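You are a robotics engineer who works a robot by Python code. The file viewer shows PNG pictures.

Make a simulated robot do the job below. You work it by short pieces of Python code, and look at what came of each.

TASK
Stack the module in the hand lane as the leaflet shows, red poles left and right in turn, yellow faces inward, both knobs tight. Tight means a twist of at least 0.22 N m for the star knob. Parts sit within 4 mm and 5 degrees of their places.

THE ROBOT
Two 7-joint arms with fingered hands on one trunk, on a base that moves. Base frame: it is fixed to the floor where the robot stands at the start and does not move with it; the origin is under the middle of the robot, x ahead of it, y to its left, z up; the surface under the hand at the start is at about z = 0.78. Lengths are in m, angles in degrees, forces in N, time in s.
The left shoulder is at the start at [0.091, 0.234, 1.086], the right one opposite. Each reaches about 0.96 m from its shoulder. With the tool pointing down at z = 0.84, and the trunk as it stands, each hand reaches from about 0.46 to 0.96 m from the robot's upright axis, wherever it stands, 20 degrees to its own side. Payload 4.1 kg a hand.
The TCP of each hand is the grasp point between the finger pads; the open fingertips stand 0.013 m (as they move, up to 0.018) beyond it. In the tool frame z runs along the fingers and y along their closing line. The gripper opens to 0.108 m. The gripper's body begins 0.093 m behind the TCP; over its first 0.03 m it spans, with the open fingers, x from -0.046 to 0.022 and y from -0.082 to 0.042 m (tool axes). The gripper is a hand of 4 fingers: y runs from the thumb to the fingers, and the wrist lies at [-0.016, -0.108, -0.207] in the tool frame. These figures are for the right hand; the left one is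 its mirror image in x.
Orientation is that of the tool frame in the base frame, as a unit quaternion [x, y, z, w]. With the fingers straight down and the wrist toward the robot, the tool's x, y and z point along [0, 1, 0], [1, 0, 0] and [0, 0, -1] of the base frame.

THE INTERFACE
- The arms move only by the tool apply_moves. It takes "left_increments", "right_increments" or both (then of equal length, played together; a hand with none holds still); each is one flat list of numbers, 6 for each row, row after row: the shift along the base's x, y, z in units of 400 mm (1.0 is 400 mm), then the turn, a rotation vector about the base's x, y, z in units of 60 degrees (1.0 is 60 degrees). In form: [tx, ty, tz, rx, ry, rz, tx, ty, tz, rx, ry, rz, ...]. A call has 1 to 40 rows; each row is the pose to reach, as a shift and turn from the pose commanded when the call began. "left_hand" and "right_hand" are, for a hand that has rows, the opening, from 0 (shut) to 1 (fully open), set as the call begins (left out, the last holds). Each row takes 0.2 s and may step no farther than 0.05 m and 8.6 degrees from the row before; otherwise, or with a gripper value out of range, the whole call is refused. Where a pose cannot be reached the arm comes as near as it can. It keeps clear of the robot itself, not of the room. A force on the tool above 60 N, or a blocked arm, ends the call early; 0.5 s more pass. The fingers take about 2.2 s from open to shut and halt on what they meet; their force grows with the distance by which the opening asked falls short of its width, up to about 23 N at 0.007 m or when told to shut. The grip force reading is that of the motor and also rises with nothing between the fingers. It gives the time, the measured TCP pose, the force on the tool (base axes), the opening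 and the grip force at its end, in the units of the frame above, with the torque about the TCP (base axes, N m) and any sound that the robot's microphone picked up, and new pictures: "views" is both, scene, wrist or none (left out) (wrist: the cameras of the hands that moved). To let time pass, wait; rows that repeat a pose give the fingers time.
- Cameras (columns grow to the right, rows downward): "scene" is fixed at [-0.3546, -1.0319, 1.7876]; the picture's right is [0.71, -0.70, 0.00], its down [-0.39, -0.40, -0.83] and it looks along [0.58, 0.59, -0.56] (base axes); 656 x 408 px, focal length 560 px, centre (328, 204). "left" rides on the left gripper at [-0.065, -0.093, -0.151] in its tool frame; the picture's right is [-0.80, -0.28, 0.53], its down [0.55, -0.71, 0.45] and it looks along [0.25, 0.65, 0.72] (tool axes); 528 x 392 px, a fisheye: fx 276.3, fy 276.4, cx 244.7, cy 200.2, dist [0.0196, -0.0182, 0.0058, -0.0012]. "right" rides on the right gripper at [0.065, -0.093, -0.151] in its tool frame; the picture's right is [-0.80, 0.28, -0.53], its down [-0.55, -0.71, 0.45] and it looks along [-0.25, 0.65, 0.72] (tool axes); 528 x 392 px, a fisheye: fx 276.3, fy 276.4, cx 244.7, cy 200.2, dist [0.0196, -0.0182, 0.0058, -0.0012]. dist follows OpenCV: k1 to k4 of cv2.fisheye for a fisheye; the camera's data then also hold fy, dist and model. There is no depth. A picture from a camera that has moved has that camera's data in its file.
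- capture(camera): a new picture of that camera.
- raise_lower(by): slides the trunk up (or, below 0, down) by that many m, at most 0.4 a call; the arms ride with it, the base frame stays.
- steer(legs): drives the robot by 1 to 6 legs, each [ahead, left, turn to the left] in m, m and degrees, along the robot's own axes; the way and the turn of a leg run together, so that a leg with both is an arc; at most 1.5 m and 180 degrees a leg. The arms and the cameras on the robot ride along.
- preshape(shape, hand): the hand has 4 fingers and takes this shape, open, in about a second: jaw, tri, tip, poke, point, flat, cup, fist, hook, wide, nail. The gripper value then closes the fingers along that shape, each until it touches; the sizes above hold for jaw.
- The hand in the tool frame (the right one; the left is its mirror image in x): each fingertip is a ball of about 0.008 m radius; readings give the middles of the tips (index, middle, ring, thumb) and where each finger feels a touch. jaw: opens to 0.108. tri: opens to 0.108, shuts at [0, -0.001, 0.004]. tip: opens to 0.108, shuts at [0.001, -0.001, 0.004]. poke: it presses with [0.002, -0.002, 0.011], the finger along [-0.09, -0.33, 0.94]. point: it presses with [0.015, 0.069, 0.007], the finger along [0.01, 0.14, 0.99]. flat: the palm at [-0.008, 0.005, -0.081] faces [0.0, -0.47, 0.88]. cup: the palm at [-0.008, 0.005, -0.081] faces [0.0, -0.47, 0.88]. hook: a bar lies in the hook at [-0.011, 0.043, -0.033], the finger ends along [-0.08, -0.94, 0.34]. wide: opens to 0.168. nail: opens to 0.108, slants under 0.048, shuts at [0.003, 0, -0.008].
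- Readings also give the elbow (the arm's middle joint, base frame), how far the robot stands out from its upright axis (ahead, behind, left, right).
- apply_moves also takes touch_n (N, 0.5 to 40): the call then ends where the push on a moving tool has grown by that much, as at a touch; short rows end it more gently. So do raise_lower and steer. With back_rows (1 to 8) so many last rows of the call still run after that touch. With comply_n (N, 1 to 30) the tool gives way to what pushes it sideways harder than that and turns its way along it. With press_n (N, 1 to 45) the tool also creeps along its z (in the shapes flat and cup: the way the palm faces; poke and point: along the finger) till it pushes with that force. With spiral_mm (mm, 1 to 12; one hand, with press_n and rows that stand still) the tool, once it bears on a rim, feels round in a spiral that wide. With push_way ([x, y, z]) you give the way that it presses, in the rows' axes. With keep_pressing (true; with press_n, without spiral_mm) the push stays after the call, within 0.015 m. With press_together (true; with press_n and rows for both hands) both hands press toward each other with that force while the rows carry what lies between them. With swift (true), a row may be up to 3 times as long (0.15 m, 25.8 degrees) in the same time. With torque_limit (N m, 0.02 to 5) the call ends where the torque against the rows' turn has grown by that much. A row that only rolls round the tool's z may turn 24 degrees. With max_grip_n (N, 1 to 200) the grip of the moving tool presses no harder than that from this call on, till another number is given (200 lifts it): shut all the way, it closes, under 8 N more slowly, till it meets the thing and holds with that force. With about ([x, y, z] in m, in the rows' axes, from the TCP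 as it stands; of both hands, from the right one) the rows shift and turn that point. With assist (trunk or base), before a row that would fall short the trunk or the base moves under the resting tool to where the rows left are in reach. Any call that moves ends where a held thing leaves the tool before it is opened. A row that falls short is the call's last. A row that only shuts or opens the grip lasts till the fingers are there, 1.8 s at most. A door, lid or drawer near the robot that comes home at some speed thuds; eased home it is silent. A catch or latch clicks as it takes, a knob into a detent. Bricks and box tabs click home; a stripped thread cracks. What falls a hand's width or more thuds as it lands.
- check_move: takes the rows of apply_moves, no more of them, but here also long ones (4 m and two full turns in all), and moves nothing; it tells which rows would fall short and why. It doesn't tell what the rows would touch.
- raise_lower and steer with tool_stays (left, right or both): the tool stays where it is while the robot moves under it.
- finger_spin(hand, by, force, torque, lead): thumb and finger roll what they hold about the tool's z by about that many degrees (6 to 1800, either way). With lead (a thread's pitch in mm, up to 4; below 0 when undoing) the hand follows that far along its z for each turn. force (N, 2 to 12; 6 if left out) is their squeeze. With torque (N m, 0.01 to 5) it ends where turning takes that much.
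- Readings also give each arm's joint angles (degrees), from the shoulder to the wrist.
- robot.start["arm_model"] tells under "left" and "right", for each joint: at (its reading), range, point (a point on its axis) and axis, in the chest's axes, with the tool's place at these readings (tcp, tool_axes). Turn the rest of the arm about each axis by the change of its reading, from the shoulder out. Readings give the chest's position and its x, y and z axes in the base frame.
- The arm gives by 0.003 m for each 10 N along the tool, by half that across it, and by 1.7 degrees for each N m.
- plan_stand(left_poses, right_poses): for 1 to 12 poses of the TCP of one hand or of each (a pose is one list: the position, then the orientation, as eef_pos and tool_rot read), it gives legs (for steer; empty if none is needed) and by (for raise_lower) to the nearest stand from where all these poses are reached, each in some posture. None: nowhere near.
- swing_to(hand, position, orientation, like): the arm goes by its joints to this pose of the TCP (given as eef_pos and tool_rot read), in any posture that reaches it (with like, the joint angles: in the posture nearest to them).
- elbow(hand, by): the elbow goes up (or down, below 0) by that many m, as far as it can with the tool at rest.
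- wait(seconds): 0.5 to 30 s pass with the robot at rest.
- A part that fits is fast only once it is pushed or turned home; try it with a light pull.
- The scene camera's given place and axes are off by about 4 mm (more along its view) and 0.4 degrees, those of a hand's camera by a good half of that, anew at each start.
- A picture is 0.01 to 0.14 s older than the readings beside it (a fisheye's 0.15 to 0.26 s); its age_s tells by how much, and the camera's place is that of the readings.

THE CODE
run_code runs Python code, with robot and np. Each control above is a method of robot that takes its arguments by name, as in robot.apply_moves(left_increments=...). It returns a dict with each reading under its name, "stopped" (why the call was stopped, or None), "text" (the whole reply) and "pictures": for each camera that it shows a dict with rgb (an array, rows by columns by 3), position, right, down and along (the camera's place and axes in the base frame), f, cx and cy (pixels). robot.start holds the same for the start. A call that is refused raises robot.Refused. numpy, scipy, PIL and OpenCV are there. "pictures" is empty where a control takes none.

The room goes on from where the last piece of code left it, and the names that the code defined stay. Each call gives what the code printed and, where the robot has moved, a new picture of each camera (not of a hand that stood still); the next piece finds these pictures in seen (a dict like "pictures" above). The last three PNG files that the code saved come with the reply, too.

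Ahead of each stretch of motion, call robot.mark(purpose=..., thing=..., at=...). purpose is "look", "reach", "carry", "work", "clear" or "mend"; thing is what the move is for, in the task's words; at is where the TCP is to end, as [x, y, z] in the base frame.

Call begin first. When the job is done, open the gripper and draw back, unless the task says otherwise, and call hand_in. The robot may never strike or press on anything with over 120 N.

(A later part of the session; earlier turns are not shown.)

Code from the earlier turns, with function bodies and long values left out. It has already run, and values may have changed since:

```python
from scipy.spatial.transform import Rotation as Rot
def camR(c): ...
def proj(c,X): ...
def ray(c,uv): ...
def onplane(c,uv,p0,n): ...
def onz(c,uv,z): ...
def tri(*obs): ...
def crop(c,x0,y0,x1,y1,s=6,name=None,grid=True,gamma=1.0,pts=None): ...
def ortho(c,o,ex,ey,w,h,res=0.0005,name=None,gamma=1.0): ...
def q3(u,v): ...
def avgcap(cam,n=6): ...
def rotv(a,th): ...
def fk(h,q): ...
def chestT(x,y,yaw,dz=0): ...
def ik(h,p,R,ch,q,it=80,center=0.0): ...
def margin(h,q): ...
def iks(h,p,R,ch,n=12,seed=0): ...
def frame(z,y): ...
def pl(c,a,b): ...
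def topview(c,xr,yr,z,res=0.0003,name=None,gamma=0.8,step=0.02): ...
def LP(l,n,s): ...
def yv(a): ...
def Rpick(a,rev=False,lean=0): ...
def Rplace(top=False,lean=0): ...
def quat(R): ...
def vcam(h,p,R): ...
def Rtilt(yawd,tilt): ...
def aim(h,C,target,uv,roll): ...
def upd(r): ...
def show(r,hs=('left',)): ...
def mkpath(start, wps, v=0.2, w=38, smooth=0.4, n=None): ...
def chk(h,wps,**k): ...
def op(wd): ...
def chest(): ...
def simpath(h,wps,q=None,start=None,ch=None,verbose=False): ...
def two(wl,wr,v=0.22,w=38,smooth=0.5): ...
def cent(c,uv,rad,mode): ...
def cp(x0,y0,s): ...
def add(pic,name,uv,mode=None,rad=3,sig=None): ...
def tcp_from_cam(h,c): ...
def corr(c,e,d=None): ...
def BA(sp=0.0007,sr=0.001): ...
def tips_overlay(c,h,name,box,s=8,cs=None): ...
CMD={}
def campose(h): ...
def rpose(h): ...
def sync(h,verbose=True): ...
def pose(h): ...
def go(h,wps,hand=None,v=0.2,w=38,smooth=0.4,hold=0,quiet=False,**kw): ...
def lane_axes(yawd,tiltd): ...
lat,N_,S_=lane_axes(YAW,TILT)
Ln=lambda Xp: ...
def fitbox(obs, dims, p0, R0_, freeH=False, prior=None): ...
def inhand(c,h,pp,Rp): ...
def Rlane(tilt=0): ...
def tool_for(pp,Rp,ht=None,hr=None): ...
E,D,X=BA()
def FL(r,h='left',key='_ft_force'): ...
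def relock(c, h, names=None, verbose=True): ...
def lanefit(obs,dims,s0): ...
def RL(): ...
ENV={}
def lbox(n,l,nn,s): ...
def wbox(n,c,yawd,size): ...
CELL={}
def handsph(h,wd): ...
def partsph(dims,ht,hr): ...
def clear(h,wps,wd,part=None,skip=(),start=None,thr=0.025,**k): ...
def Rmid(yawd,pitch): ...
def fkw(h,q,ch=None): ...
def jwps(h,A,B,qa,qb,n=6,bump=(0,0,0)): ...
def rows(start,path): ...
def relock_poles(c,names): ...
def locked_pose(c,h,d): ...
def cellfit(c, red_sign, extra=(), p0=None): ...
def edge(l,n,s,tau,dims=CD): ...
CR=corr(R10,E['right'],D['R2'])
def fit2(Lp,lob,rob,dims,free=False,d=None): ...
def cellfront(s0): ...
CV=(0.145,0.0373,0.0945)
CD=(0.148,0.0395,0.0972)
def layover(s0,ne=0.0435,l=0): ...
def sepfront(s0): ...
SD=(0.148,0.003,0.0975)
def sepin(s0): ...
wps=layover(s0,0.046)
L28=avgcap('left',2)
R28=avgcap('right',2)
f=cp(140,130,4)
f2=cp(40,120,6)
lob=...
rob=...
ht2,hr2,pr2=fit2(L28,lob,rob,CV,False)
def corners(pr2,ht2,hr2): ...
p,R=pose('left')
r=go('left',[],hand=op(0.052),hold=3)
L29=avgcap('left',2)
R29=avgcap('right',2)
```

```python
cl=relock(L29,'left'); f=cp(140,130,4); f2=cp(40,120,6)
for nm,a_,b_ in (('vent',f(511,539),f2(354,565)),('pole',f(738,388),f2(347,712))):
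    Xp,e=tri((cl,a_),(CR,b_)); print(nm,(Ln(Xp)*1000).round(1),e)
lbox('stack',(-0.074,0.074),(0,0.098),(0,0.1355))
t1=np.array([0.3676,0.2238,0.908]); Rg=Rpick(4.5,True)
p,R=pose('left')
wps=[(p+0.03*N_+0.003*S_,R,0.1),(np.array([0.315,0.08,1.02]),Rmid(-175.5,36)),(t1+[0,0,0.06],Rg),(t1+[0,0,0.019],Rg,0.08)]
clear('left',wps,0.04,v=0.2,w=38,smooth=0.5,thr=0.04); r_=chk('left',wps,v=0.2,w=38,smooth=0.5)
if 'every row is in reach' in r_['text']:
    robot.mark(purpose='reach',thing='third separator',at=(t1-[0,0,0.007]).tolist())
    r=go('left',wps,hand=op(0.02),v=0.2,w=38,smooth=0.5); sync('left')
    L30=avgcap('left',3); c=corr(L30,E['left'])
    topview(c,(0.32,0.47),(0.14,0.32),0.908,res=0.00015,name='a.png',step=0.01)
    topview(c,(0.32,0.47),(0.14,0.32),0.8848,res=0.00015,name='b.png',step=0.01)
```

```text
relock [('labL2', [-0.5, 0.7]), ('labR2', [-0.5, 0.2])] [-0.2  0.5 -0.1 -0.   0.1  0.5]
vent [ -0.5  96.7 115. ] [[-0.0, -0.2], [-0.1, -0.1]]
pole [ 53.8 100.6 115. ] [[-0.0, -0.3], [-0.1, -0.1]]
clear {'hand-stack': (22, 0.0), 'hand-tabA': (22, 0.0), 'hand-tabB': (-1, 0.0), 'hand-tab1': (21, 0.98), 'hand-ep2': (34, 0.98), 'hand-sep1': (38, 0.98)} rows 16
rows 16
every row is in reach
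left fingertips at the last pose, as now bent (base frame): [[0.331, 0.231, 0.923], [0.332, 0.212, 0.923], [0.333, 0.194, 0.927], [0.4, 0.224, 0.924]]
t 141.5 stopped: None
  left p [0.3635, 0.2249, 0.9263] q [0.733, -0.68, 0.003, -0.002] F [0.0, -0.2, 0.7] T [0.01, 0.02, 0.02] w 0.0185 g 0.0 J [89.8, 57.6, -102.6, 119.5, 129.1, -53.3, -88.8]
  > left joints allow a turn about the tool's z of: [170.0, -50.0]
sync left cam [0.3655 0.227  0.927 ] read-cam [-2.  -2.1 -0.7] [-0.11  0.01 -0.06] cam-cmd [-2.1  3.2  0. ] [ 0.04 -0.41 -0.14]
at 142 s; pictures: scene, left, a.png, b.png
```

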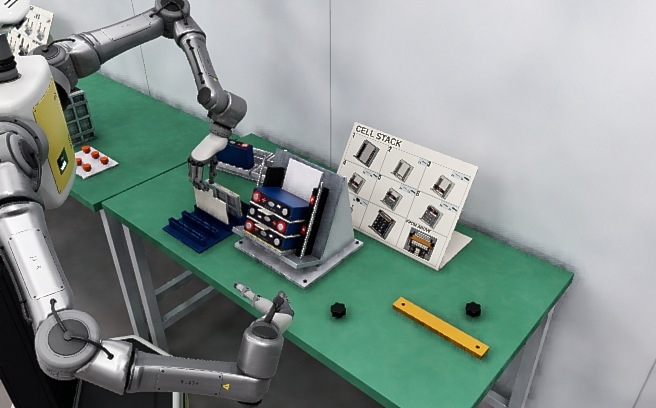

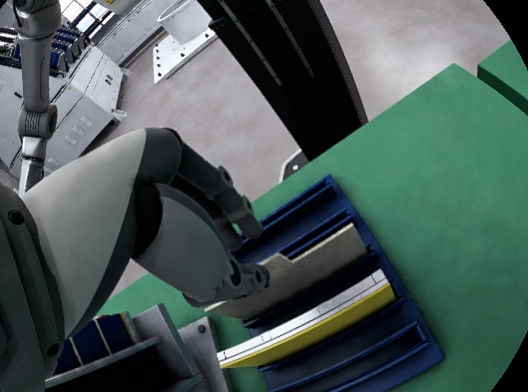

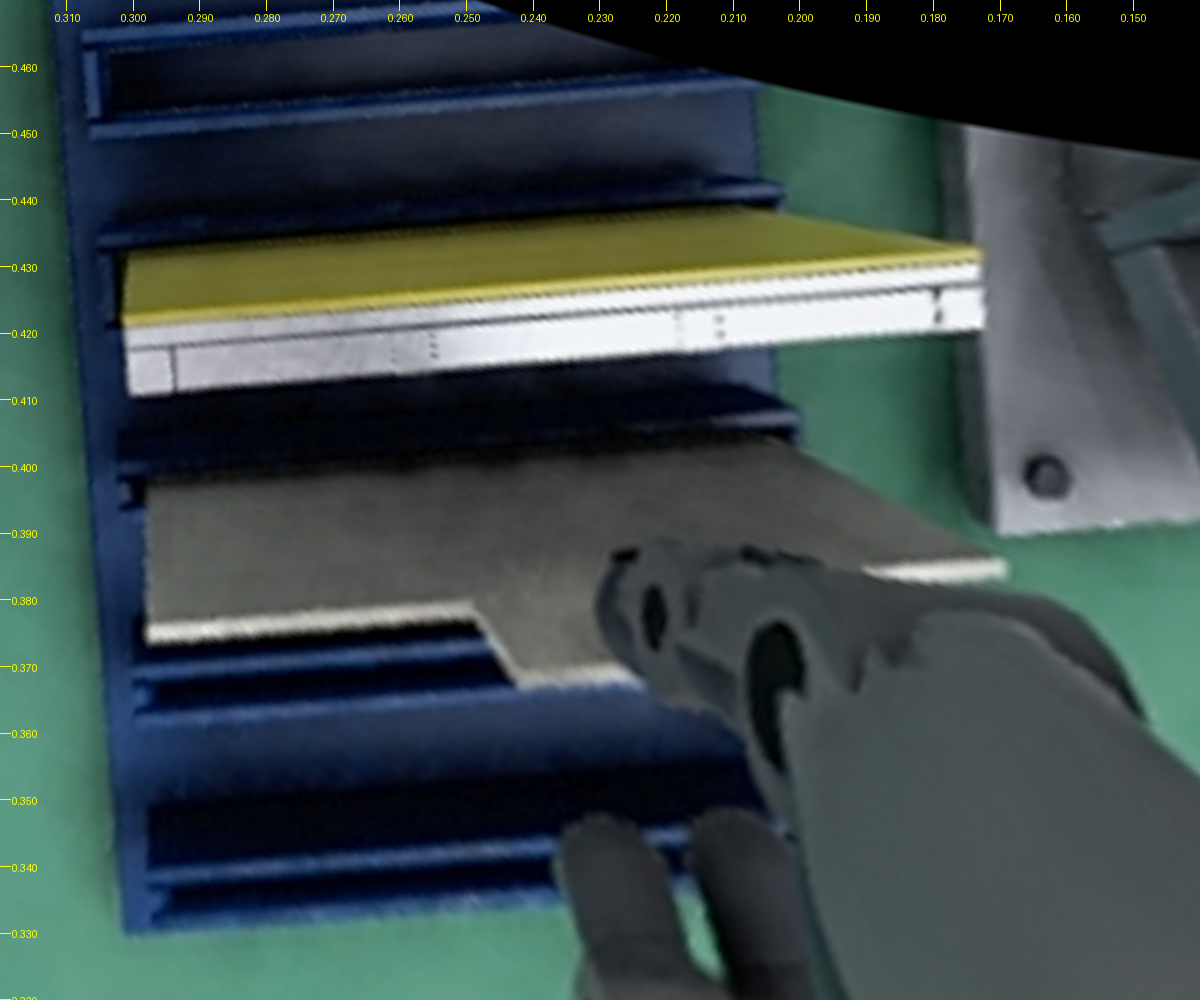

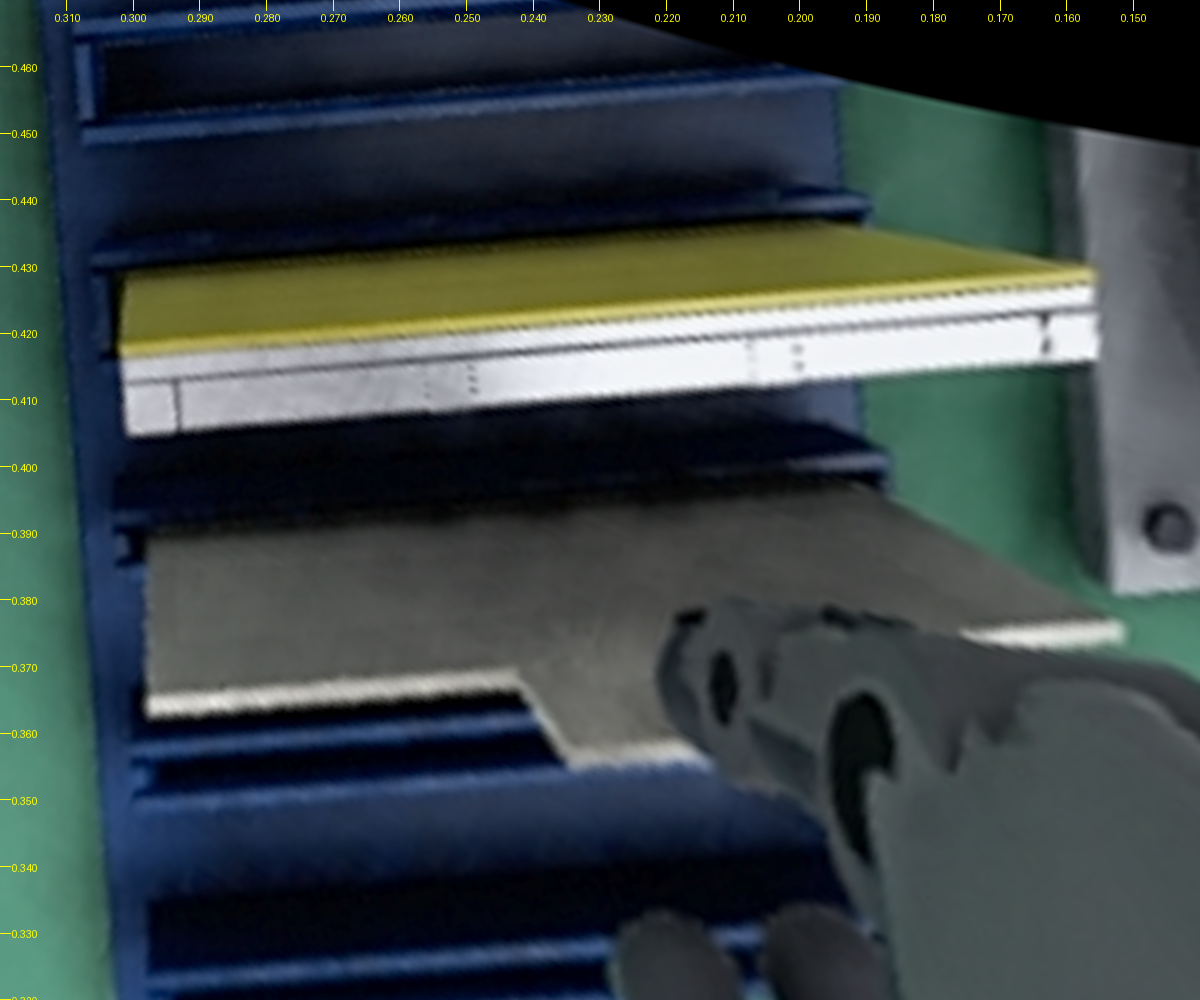

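```python
g=np.array([0.3692,0.2243,0.901])
r=go('left',[(g+[0,0,0.018],Rg),(g,Rg)],v=0.05,smooth=0.3,quiet=True)
r=go('left',[],hand=0,hold=2); print(r['left_fingertips'])
HT,HR=np.array([0.0005,-0.0003,0.016]),Rot.from_rotvec(np.radians([3,0,-1.5])).as_matrix()
for k in ('sep1','tab1'): del ENV[k]
s0=0.135
wps=[(g+[0,0,0.035],Rg,0.06),(g+[0,0,0.12],Rg,0.15)]+sepfront(s0)
clear('left',wps,0.0,partsph(SD,HT,HR),v=0.18,w=36,smooth=0.4,thr=0.04); r_=chk('left',wps,v=0.18,w=36,smooth=0.4)
if r['left_grip_force']>5 and 'every row is in reach' in r_['text']:
    robot.mark(purpose='carry',thing='third separator',at=LP(0,0.115,0.137).tolist())
    r=go('left',wps,v=0.18,w=36,smooth=0.4); sync('left')
    L31=avgcap('left',3); R31=avgcap('right',3)
    crop(L31,140,130,500,392,4,'a.png',gamma=0.8); crop(R31,20,120,180,300,6,'b.png',gamma=0.8)
```

```text
t 144.6 stopped: None
  left p [0.3664, 0.2222, 0.9033] q [0.734, -0.679, 0.001, 0.001] F [-0.2, -0.3, 0.4] T [-0.03, 0.03, 0.06] w 0.0 g 23.1 J [86.7, 55.9, -102.5, 116.9, 127.8, -52.7, -90.1]
  > left_mean force: [-0.02, 0.03, 0.18]
  > left_touch: [[-0.011, 0.0022, 0.0048], [0.0093, 0.0018, 0.0037], -, [-0.001, -0.0006, 0.0027]]
  > right_mean force: [0.09, 0.02, -0.07]
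  > left joints allow a turn about the tool's z of: [180.0, -50.0]
[[-0.0109, 0.0058, 0.0035], [0.0088, 0.0078, 0.0037], [0.0287, 0.0011, 0.0001], [-0.0009, -0.0063, 0.0035]]
clear {'hand-ep2': (29, 0.0), 'part-table': (3, 0.0), 'part-ep2': (33, 0.33), 'part-rod1': (18, 0.89), 'part-rail1': (22, 0.96), 'part-stack': (19, 0.98), 'part-rail-1': (22, 0.98), 'part-rod-1': (31, 0.98)} rows 18
rows 18
every row is in reach
left fingertips at the last pose, as now bent (base frame): [[0.328, -0.051, 1.051], [0.329, -0.071, 1.05], [0.331, -0.09, 1.056], [0.334, -0.061, 1.062]]
t 148.7 stopped: None
  left p [0.3282, -0.0618, 1.0571] q [0.638, -0.605, 0.319, -0.354] F [0.0, 0.6, -0.9] T [0.0, 0.03, -0.01] w 0.0 g 24.1 J [123.7, 8.3, -107.9, 96.0, 106.1, -64.1, -42.5]
  > left_touch: [[-0.0078, 0.0025, 0.0037], [0.0112, 0.002, 0.0039], -, [-0.0009, -0.0012, 0.003]]
  > left joints allow a turn about the tool's z of: [40.0, -150.0]
sync left cam [ 0.3289 -0.0621  1.0568] read-cam [-0.7  0.3  0.3] [ 0.04 -0.12 -0.2 ] cam-cmd [-0.7 -2.  -1.3] [-0.1   0.2   0.19]
at 149 s; pictures: scene, left, a.png, b.png
```

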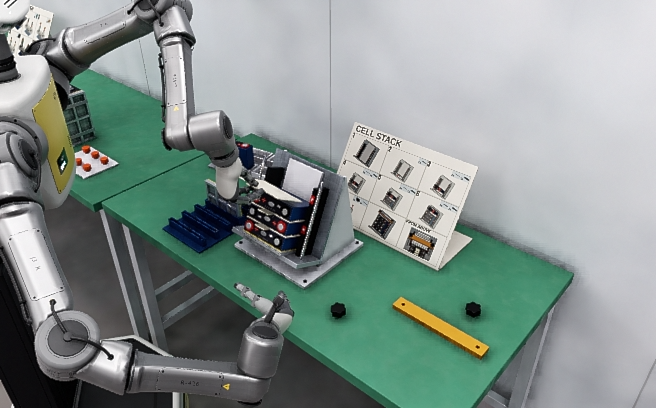

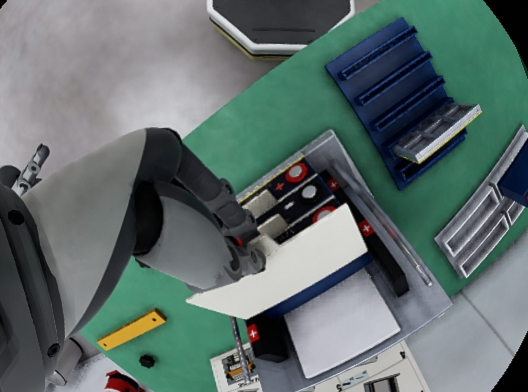

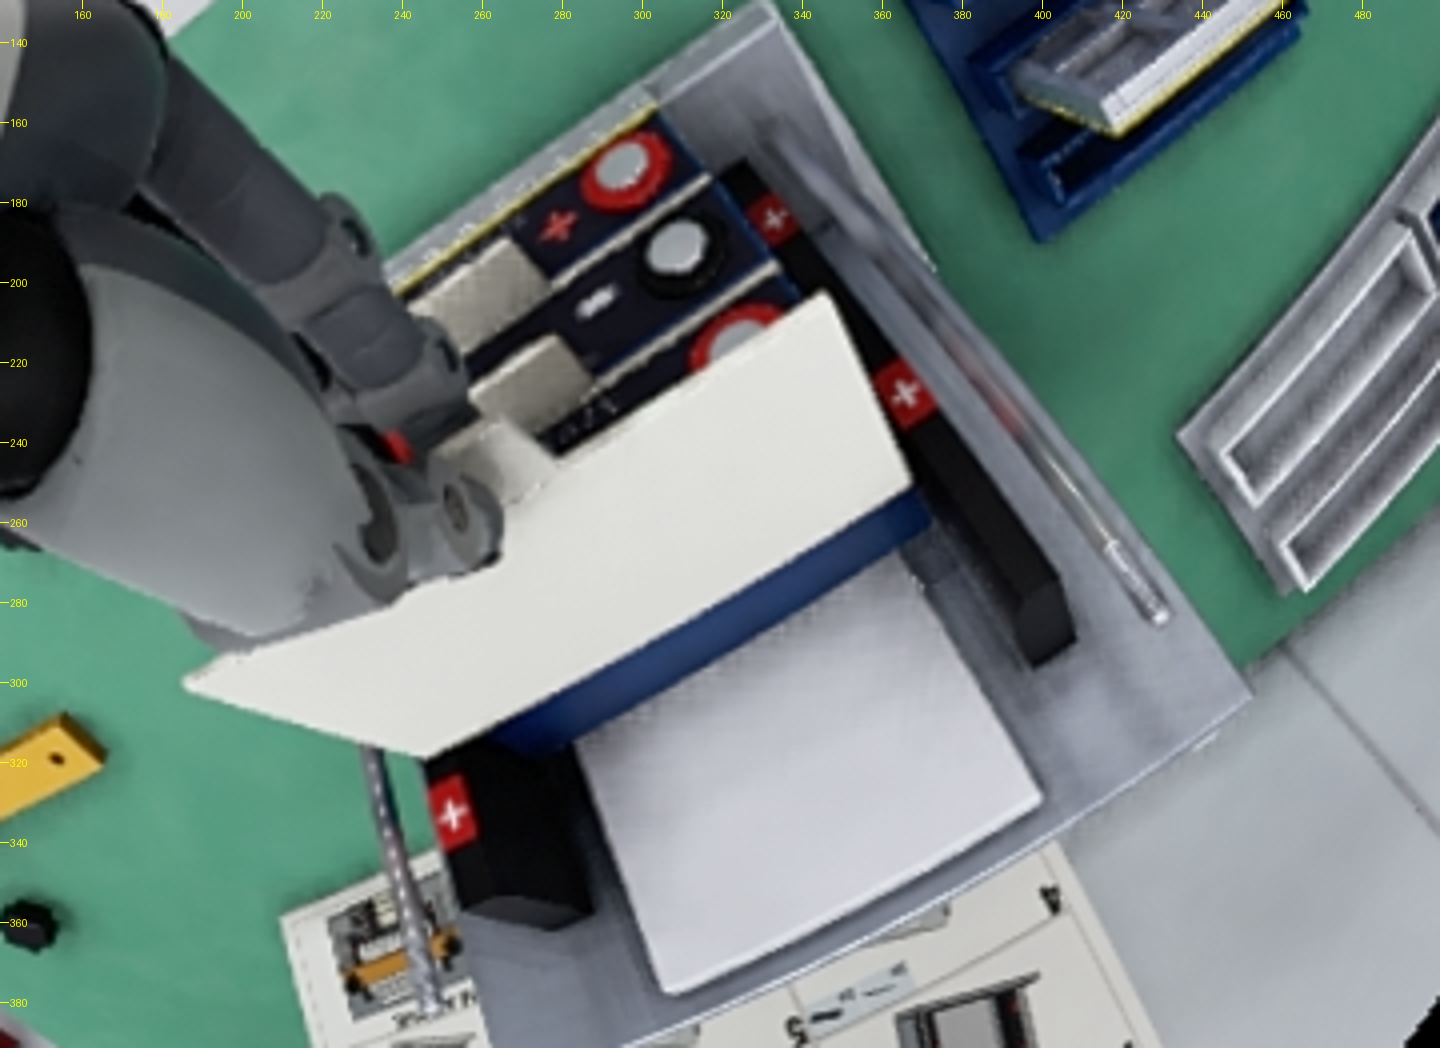

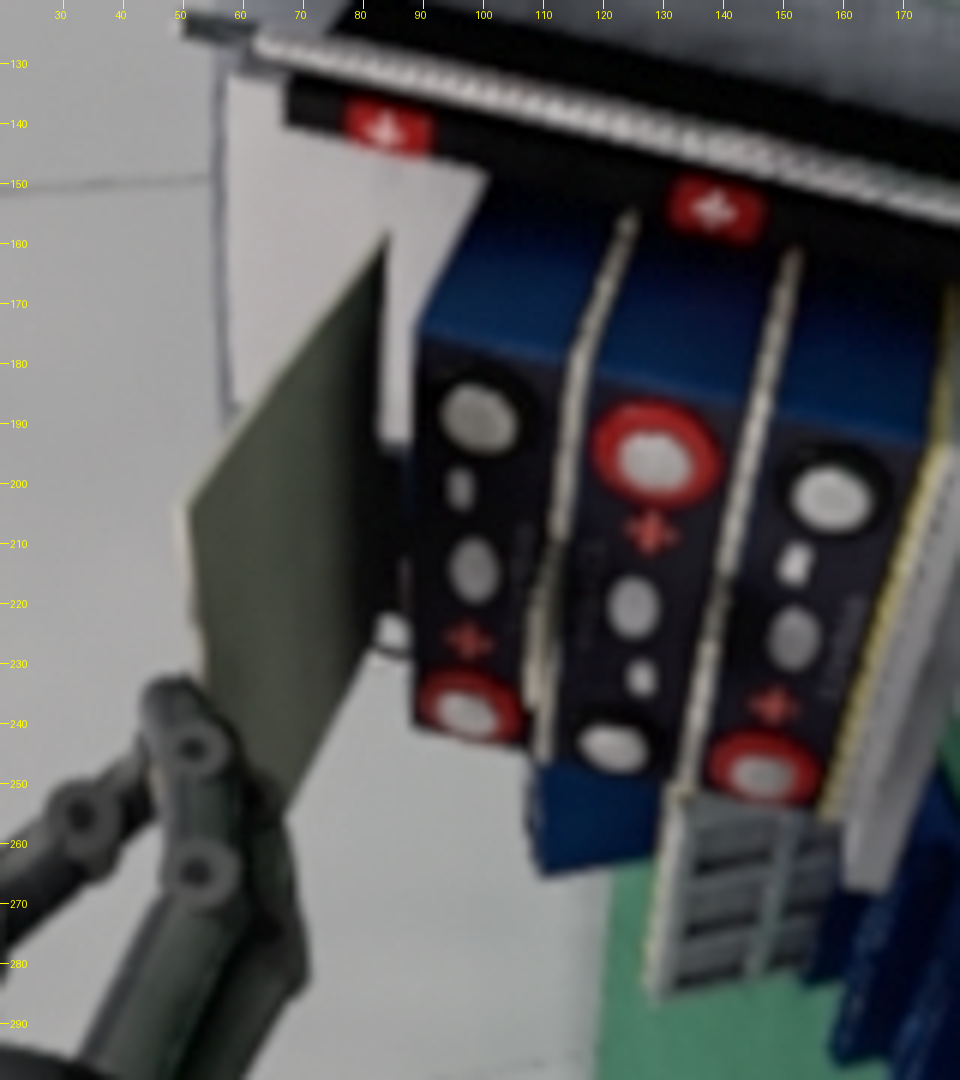

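```python
f=cp(140,130,4); f2=cp(20,120,6)
lob=[((-1,0.5,0),f(824,290)),((-1,-1,1),f(913,484)),((1,-1,1),f(426,758)),((1,-1,0),f(182,685)),((-18/74,0,-23/96),f(496,417))]
rob=[((1,0,1),f2(389,230)),((1,0,0),f2(181,511))]
HT,HR,pr=fit2(L31,lob,rob,SD,False); CMD['left']=pr
wps=sepin(s0)
clear('left',wps,0.0,partsph(SD,HT,HR),v=0.05,w=15,smooth=0.3,thr=0.02)
if np.abs(HT-[0,0,0.016]).max()<0.004:
    r=go('left',wps,v=0.05,w=15,smooth=0.3); print(FL(r))
    robot.mark(purpose='clear',thing='third separator',at=pose('left')[0].tolist())
    r=go('left',[],hand=op(0.016),hold=3)
    L32=avgcap('left',2); R32=avgcap('right',2)
    crop(L32,140,130,500,392,4,'a.png',gamma=0.8); crop(R32,20,120,180,300,6,'b.png',gamma=0.8)
```

```text
relock [('labL2', [-0.7, 0.6]), ('labR2', [-0.6, 0.5])] [-0.1  0.7 -0.1  0.6  0.1  0.2]
in hand mm [-0.1  0.6 17. ] deg [1.3 1.  0.1] dims [148.    3.   97.5] res [ 0.   0.4  0.5 -0.2 -0.1 -0.8 -0.3 -0.  -0.  -0.7 -0.4 -0.7 -0.7 -0.6]
 lane: top [ -0.4 164.2 163.9] edge [ -1.7  67.9 148.9] x-axis [-1.     0.018 -0.024] tau 8.0 tool-cmd [-0.1  0.8 -0.1]
clear {'hand-stack': (9, 0.96), 'hand-tabB': (14, 0.96), 'part-stack': (2, 0.96), 'part-rail1': (4, 0.85), 'part-rail-1': (4, 0.48), 'part-strip': (5, 0.96), 'part-back': (16, 0.96)} rows 9
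t 151.0 stopped: None
  left p [0.3731, -0.0586, 1.0079] q [0.626, -0.573, 0.355, -0.393] F [0.5, -0.3, 0.1] T [0.02, 0.03, -0.03] w 0.0 g 23.0 J [120.4, 4.5, -116.6, 94.1, 98.0, -61.0, -37.0]
  > left_touch: [[-0.0075, 0.0001, 0.0039], [0.0109, 0.0021, 0.0044], -, [-0.001, -0.0014, 0.0024]]
  > left joints allow a turn about the tool's z of: [50.0, -150.0]
[-0.3 -0.4  0.3]
t 152.8 stopped: None
  left p [0.373, -0.0587, 1.0083] q [0.626, -0.573, 0.355, -0.393] F [-0.5, -0.3, -0.9] T [-0.02, 0.03, 0.05] w 0.0169 g 0.0 J [120.5, 4.5, -116.6, 94.1, 97.9, -61.0, -37.0]
  > left_mean force: [-0.16, 0.02, -0.33]
  > right_mean force: [0.31, -0.03, -0.01]
  > left joints allow a turn about the tool's z of: [50.0, -150.0]
at 153 s; pictures: scene, left, a.png, b.png
```

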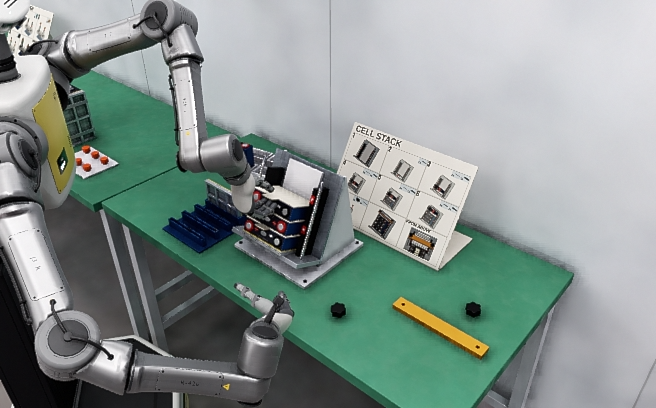

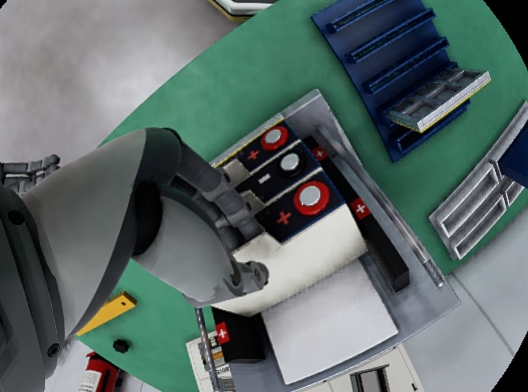

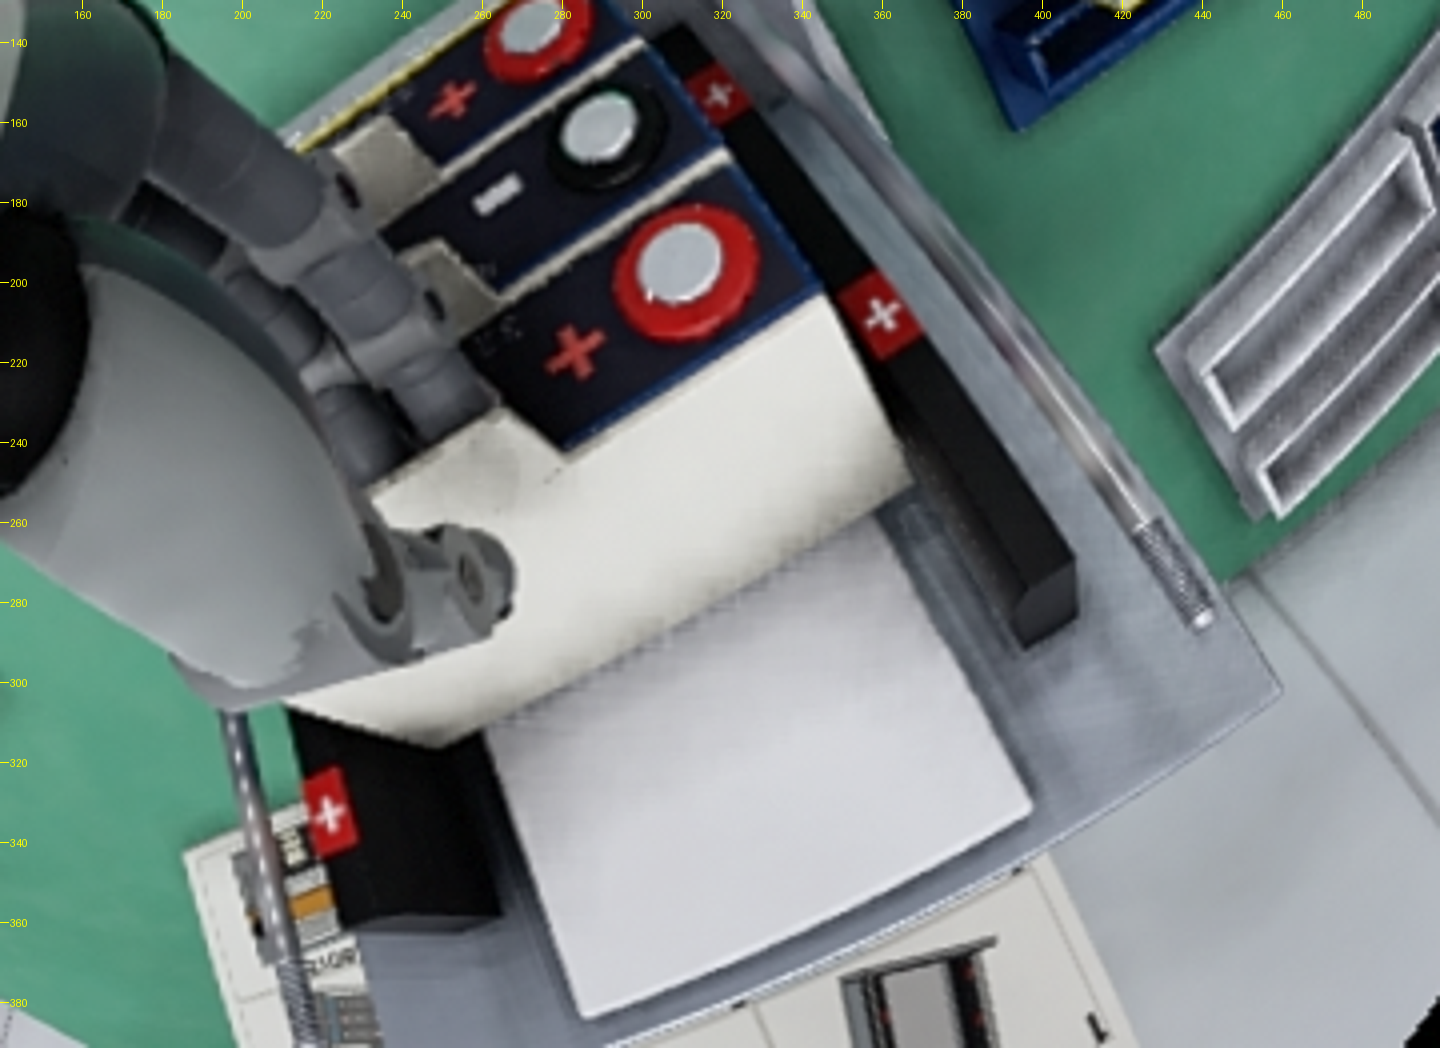

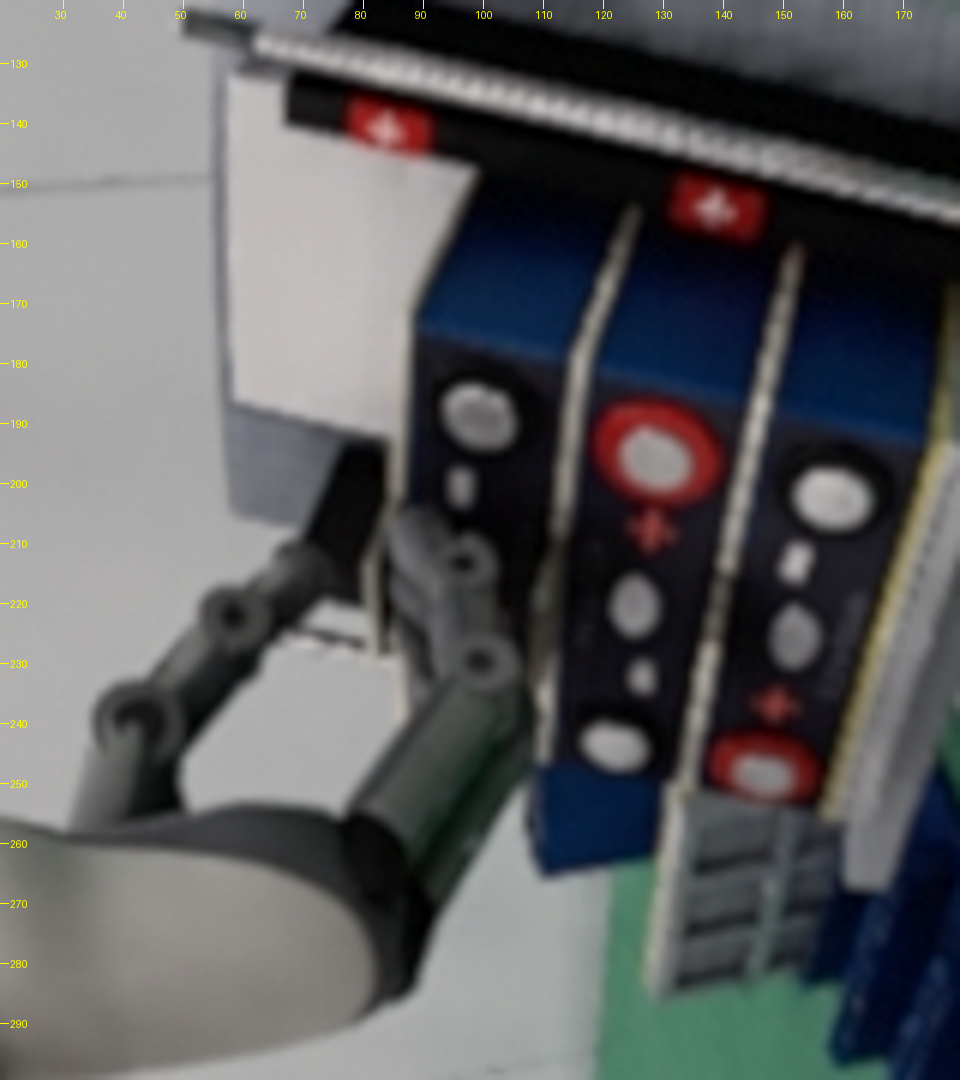

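```python
cl=relock(L32,'left'); f=cp(140,130,4)
for nm,xy in dict(frontL=(823,297),backL=(916,482),backR=(435,748),tabL=(504,408)).items(): print(nm,(Ln(onplane(cl,f(*xy),LP(0,0,0.138),S_))*1000).round(1))
lbox('stack',(-0.074,0.074),(0,0.098),(0,0.138)); lbox('tabC',(-0.018,0.018),(0.09,0.122),(0.135,0.138))
cC,yC=CELL['NL']; Rg=Rpick(yC,True); p,R=pose('left')
A=(p+0.035*N_,R)
wps=[(np.array([0.35,0.10,1.04]),Rmid(-175,40)),(np.array([0.46,0.28,1.02]),Rmid(-170,18)),(cC+[-0.01,-0.01,0.085],Rg),(cC+[0,0,0.035],Rg,0.1)]
clear('left',wps,0.056,v=0.22,w=38,smooth=0.5,thr=0.04,start=A); r_=chk('left',[A]+wps+[(cC-[0,0,0.008],Rg)],v=0.22,w=38,smooth=0.5)
if 'every row is in reach' in r_['text']:
    r=go('left',[A],v=0.1,smooth=0.2,quiet=True)
    robot.mark(purpose='reach',thing='fourth cell',at=(cC-[0,0,0.007]).tolist())
    r=go('left',wps,hand=op(0.056),v=0.22,w=38,smooth=0.5); sync('left')
    L33=avgcap('left',3); c=corr(L33,E['left'])
    topview(c,(0.55,0.69),(0.35,0.55),0.885,res=0.0002,name='a.png',step=0.01)
```

```text
relock [('labL2', [0.6, 0.0]), ('labR2', [-0.3, -0.1])] [ 0.3 -0.3 -0.5 -0.7  0.1  0.8]
frontL [ 72.6  99.2 138. ]
backL [ 73.4   0.2 138. ]
backR [-73.8   0.8 138. ]
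tabL [ 18.  122.8 138. ]
clear {'hand-tabB': (23, 0.0), 'hand-tabC': (30, 0.11), 'hand-cellNL': (24, 0.98)} rows 19
rows 21
every row is in reach
left fingertips at the last pose, as now bent (base frame): [[0.599, 0.447, 0.873], [0.604, 0.43, 0.874], [0.608, 0.412, 0.879], [0.633, 0.448, 0.876]]
t 158.5 stopped: None
  left p [0.6167, 0.4437, 0.9215] q [0.798, -0.603, 0.002, 0.001] F [0.2, -0.7, -0.6] T [0.02, 0.02, -0.02] w 0.0557 g 0.0 J [82.4, 71.3, -108.0, 76.8, 142.0, -80.5, -129.4]
  > left joints allow a turn about the tool's z of: [80.0, -100.0]
sync left cam [0.6182 0.4455 0.9225] read-cam [-1.5 -1.8 -1. ] [-0.18 -0.01  0.08] cam-cmd [1.9 0.5 2.5] [-0.05 -0.1  -0.06]
at 159 s; pictures: scene, left, a.png
```

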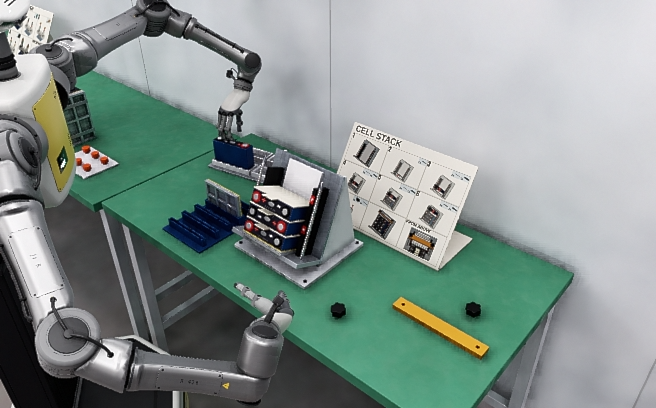

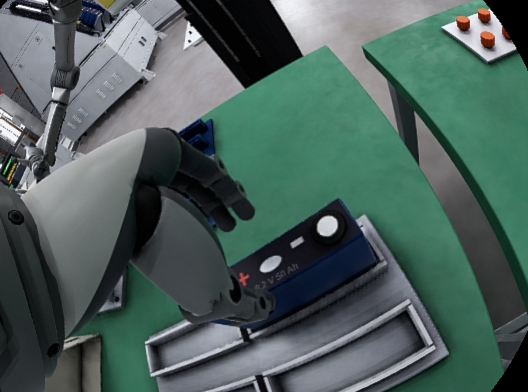

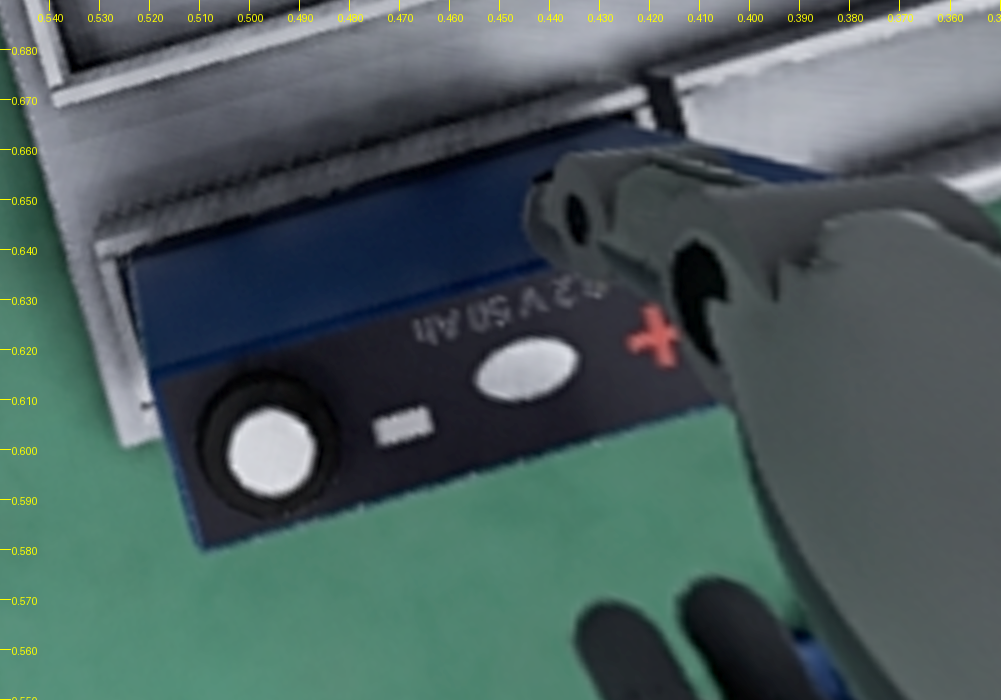

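```python
g=np.array([0.6162,0.4446,0.8768])-0.001*Rg[:,0]
r=go('left',[(g+[0,0,0.02],Rg,0.08),(g,Rg,0.04)],smooth=0.3,quiet=True)
r=go('left',[],hand=0,hold=2); print(r['left_fingertips'])
HT,HR=np.array([0.001,-0.0005,-0.006]),np.eye(3); del ENV['cellNL']; s0=0.138
wps=[(g+[0,0,0.03],Rg,0.05),(g+[-0.01,-0.01,0.10],Rg,0.12),(np.array([0.53,0.33,1.06]),Rpick(-168)),(np.array([0.45,0.235,1.115]),Rpick(-172))]+cellfront(s0)
print([w_[0] for w_ in wps])
clear('left',wps,0.036,partsph(CD,HT,HR),v=0.16,w=34,smooth=0.5,thr=0.04); r_=chk('left',wps,v=0.16,w=34,smooth=0.5)
if r['left_grip_force']>15 and r['left_gripper_width']>0.02 and 'every row is in reach' in r_['text']:
    robot.mark(purpose='carry',thing='fourth cell',at=LP(0,0.13,0.158).tolist())
    r=go('left',wps,v=0.16,w=34,smooth=0.5); print(r['left_fingertips']); sync('left')
    L34=avgcap('left',3); R34=avgcap('right',3)
    crop(L34,140,130,500,392,4,'a.png',gamma=0.6); crop(R34,0,100,200,300,6,'b.png',gamma=0.6)
```

```text
t 162.1 stopped: None
  left p [0.6157, 0.4439, 0.8758] q [0.797, -0.604, 0.003, 0.0] F [0.1, -0.5, 1.1] T [0.0, -0.01, 0.0] w 0.0319 g 23.2 J [78.6, 68.0, -108.5, 73.8, 142.2, -77.5, -131.9]
  > left_mean force: [-0.34, -0.28, 0.04]
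  > left_touch: [[-0.0094, 0.019, 0.0052], [0.0098, 0.0188, 0.004], [0.0276, 0.0182, -0.0005], [0.0017, -0.0194, 0.0024]]
  > right_mean force: [0.06, -0.23, 0.02]
  > left joints allow a turn about the tool's z of: [80.0, -110.0]
[[-0.0086, 0.0232, 0.0038], [0.0101, 0.0242, 0.0042], [0.0277, 0.0236, 0.0], [0.0025, -0.0256, 0.0039]]
[array([0.6159, 0.4456, 0.9068]), array([0.6059, 0.4356, 0.9768]), array([0.53, 0.33, 1.06]), array([0.45 , 0.235, 1.115]), array([0.3929, 0.146 , 1.1425]), array([0.389 , 0.0353, 1.1251]), array([ 0.3929, -0.0546,  1.1089])]
clear {'part-table': (1, 0.0), 'part-rod1': (18, 0.92), 'part-rail1': (23, 0.96), 'part-stack': (21, 0.99), 'part-tabC': (21, 0.99), 'part-rail-1': (24, 0.99), 'part-rod-1': (31, 0.99)} rows 28
rows 28
every row is in reach
left fingertips at the last pose, as now bent (base frame): [[0.369, -0.049, 1.098], [0.37, -0.068, 1.097], [0.37, -0.086, 1.101], [0.417, -0.056, 1.112]]
t 168.2 stopped: None
  left p [0.3927, -0.0582, 1.1076] q [0.727, -0.673, 0.094, -0.101] F [0.6, 0.3, -11.5] T [-0.01, 0.1, 0.0] w 0.0308 g 22.6 J [111.9, 23.5, -95.2, 73.3, 139.8, -74.0, -82.8]
  > left_touch: [[-0.0092, 0.0192, 0.005], [0.0104, 0.0193, 0.0039], [0.0276, 0.0198, -0.0004], [0.0021, -0.0196, 0.0034]]
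  > left joints allow a turn about the tool's z of: [110.0, -80.0]
[[-0.0085, 0.0228, 0.0048], [0.0101, 0.0242, 0.0042], [0.0277, 0.0236, 0.0], [0.0025, -0.0256, 0.0039]]
sync left cam [ 0.3937 -0.0567  1.1082] read-cam [-1.  -1.5 -0.6] [-0.08 -0.07 -0.16] cam-cmd [ 0.8 -2.1 -0.6] [0.03 0.21 0.07]
at 168 s; pictures: scene, left, a.png, b.png
```

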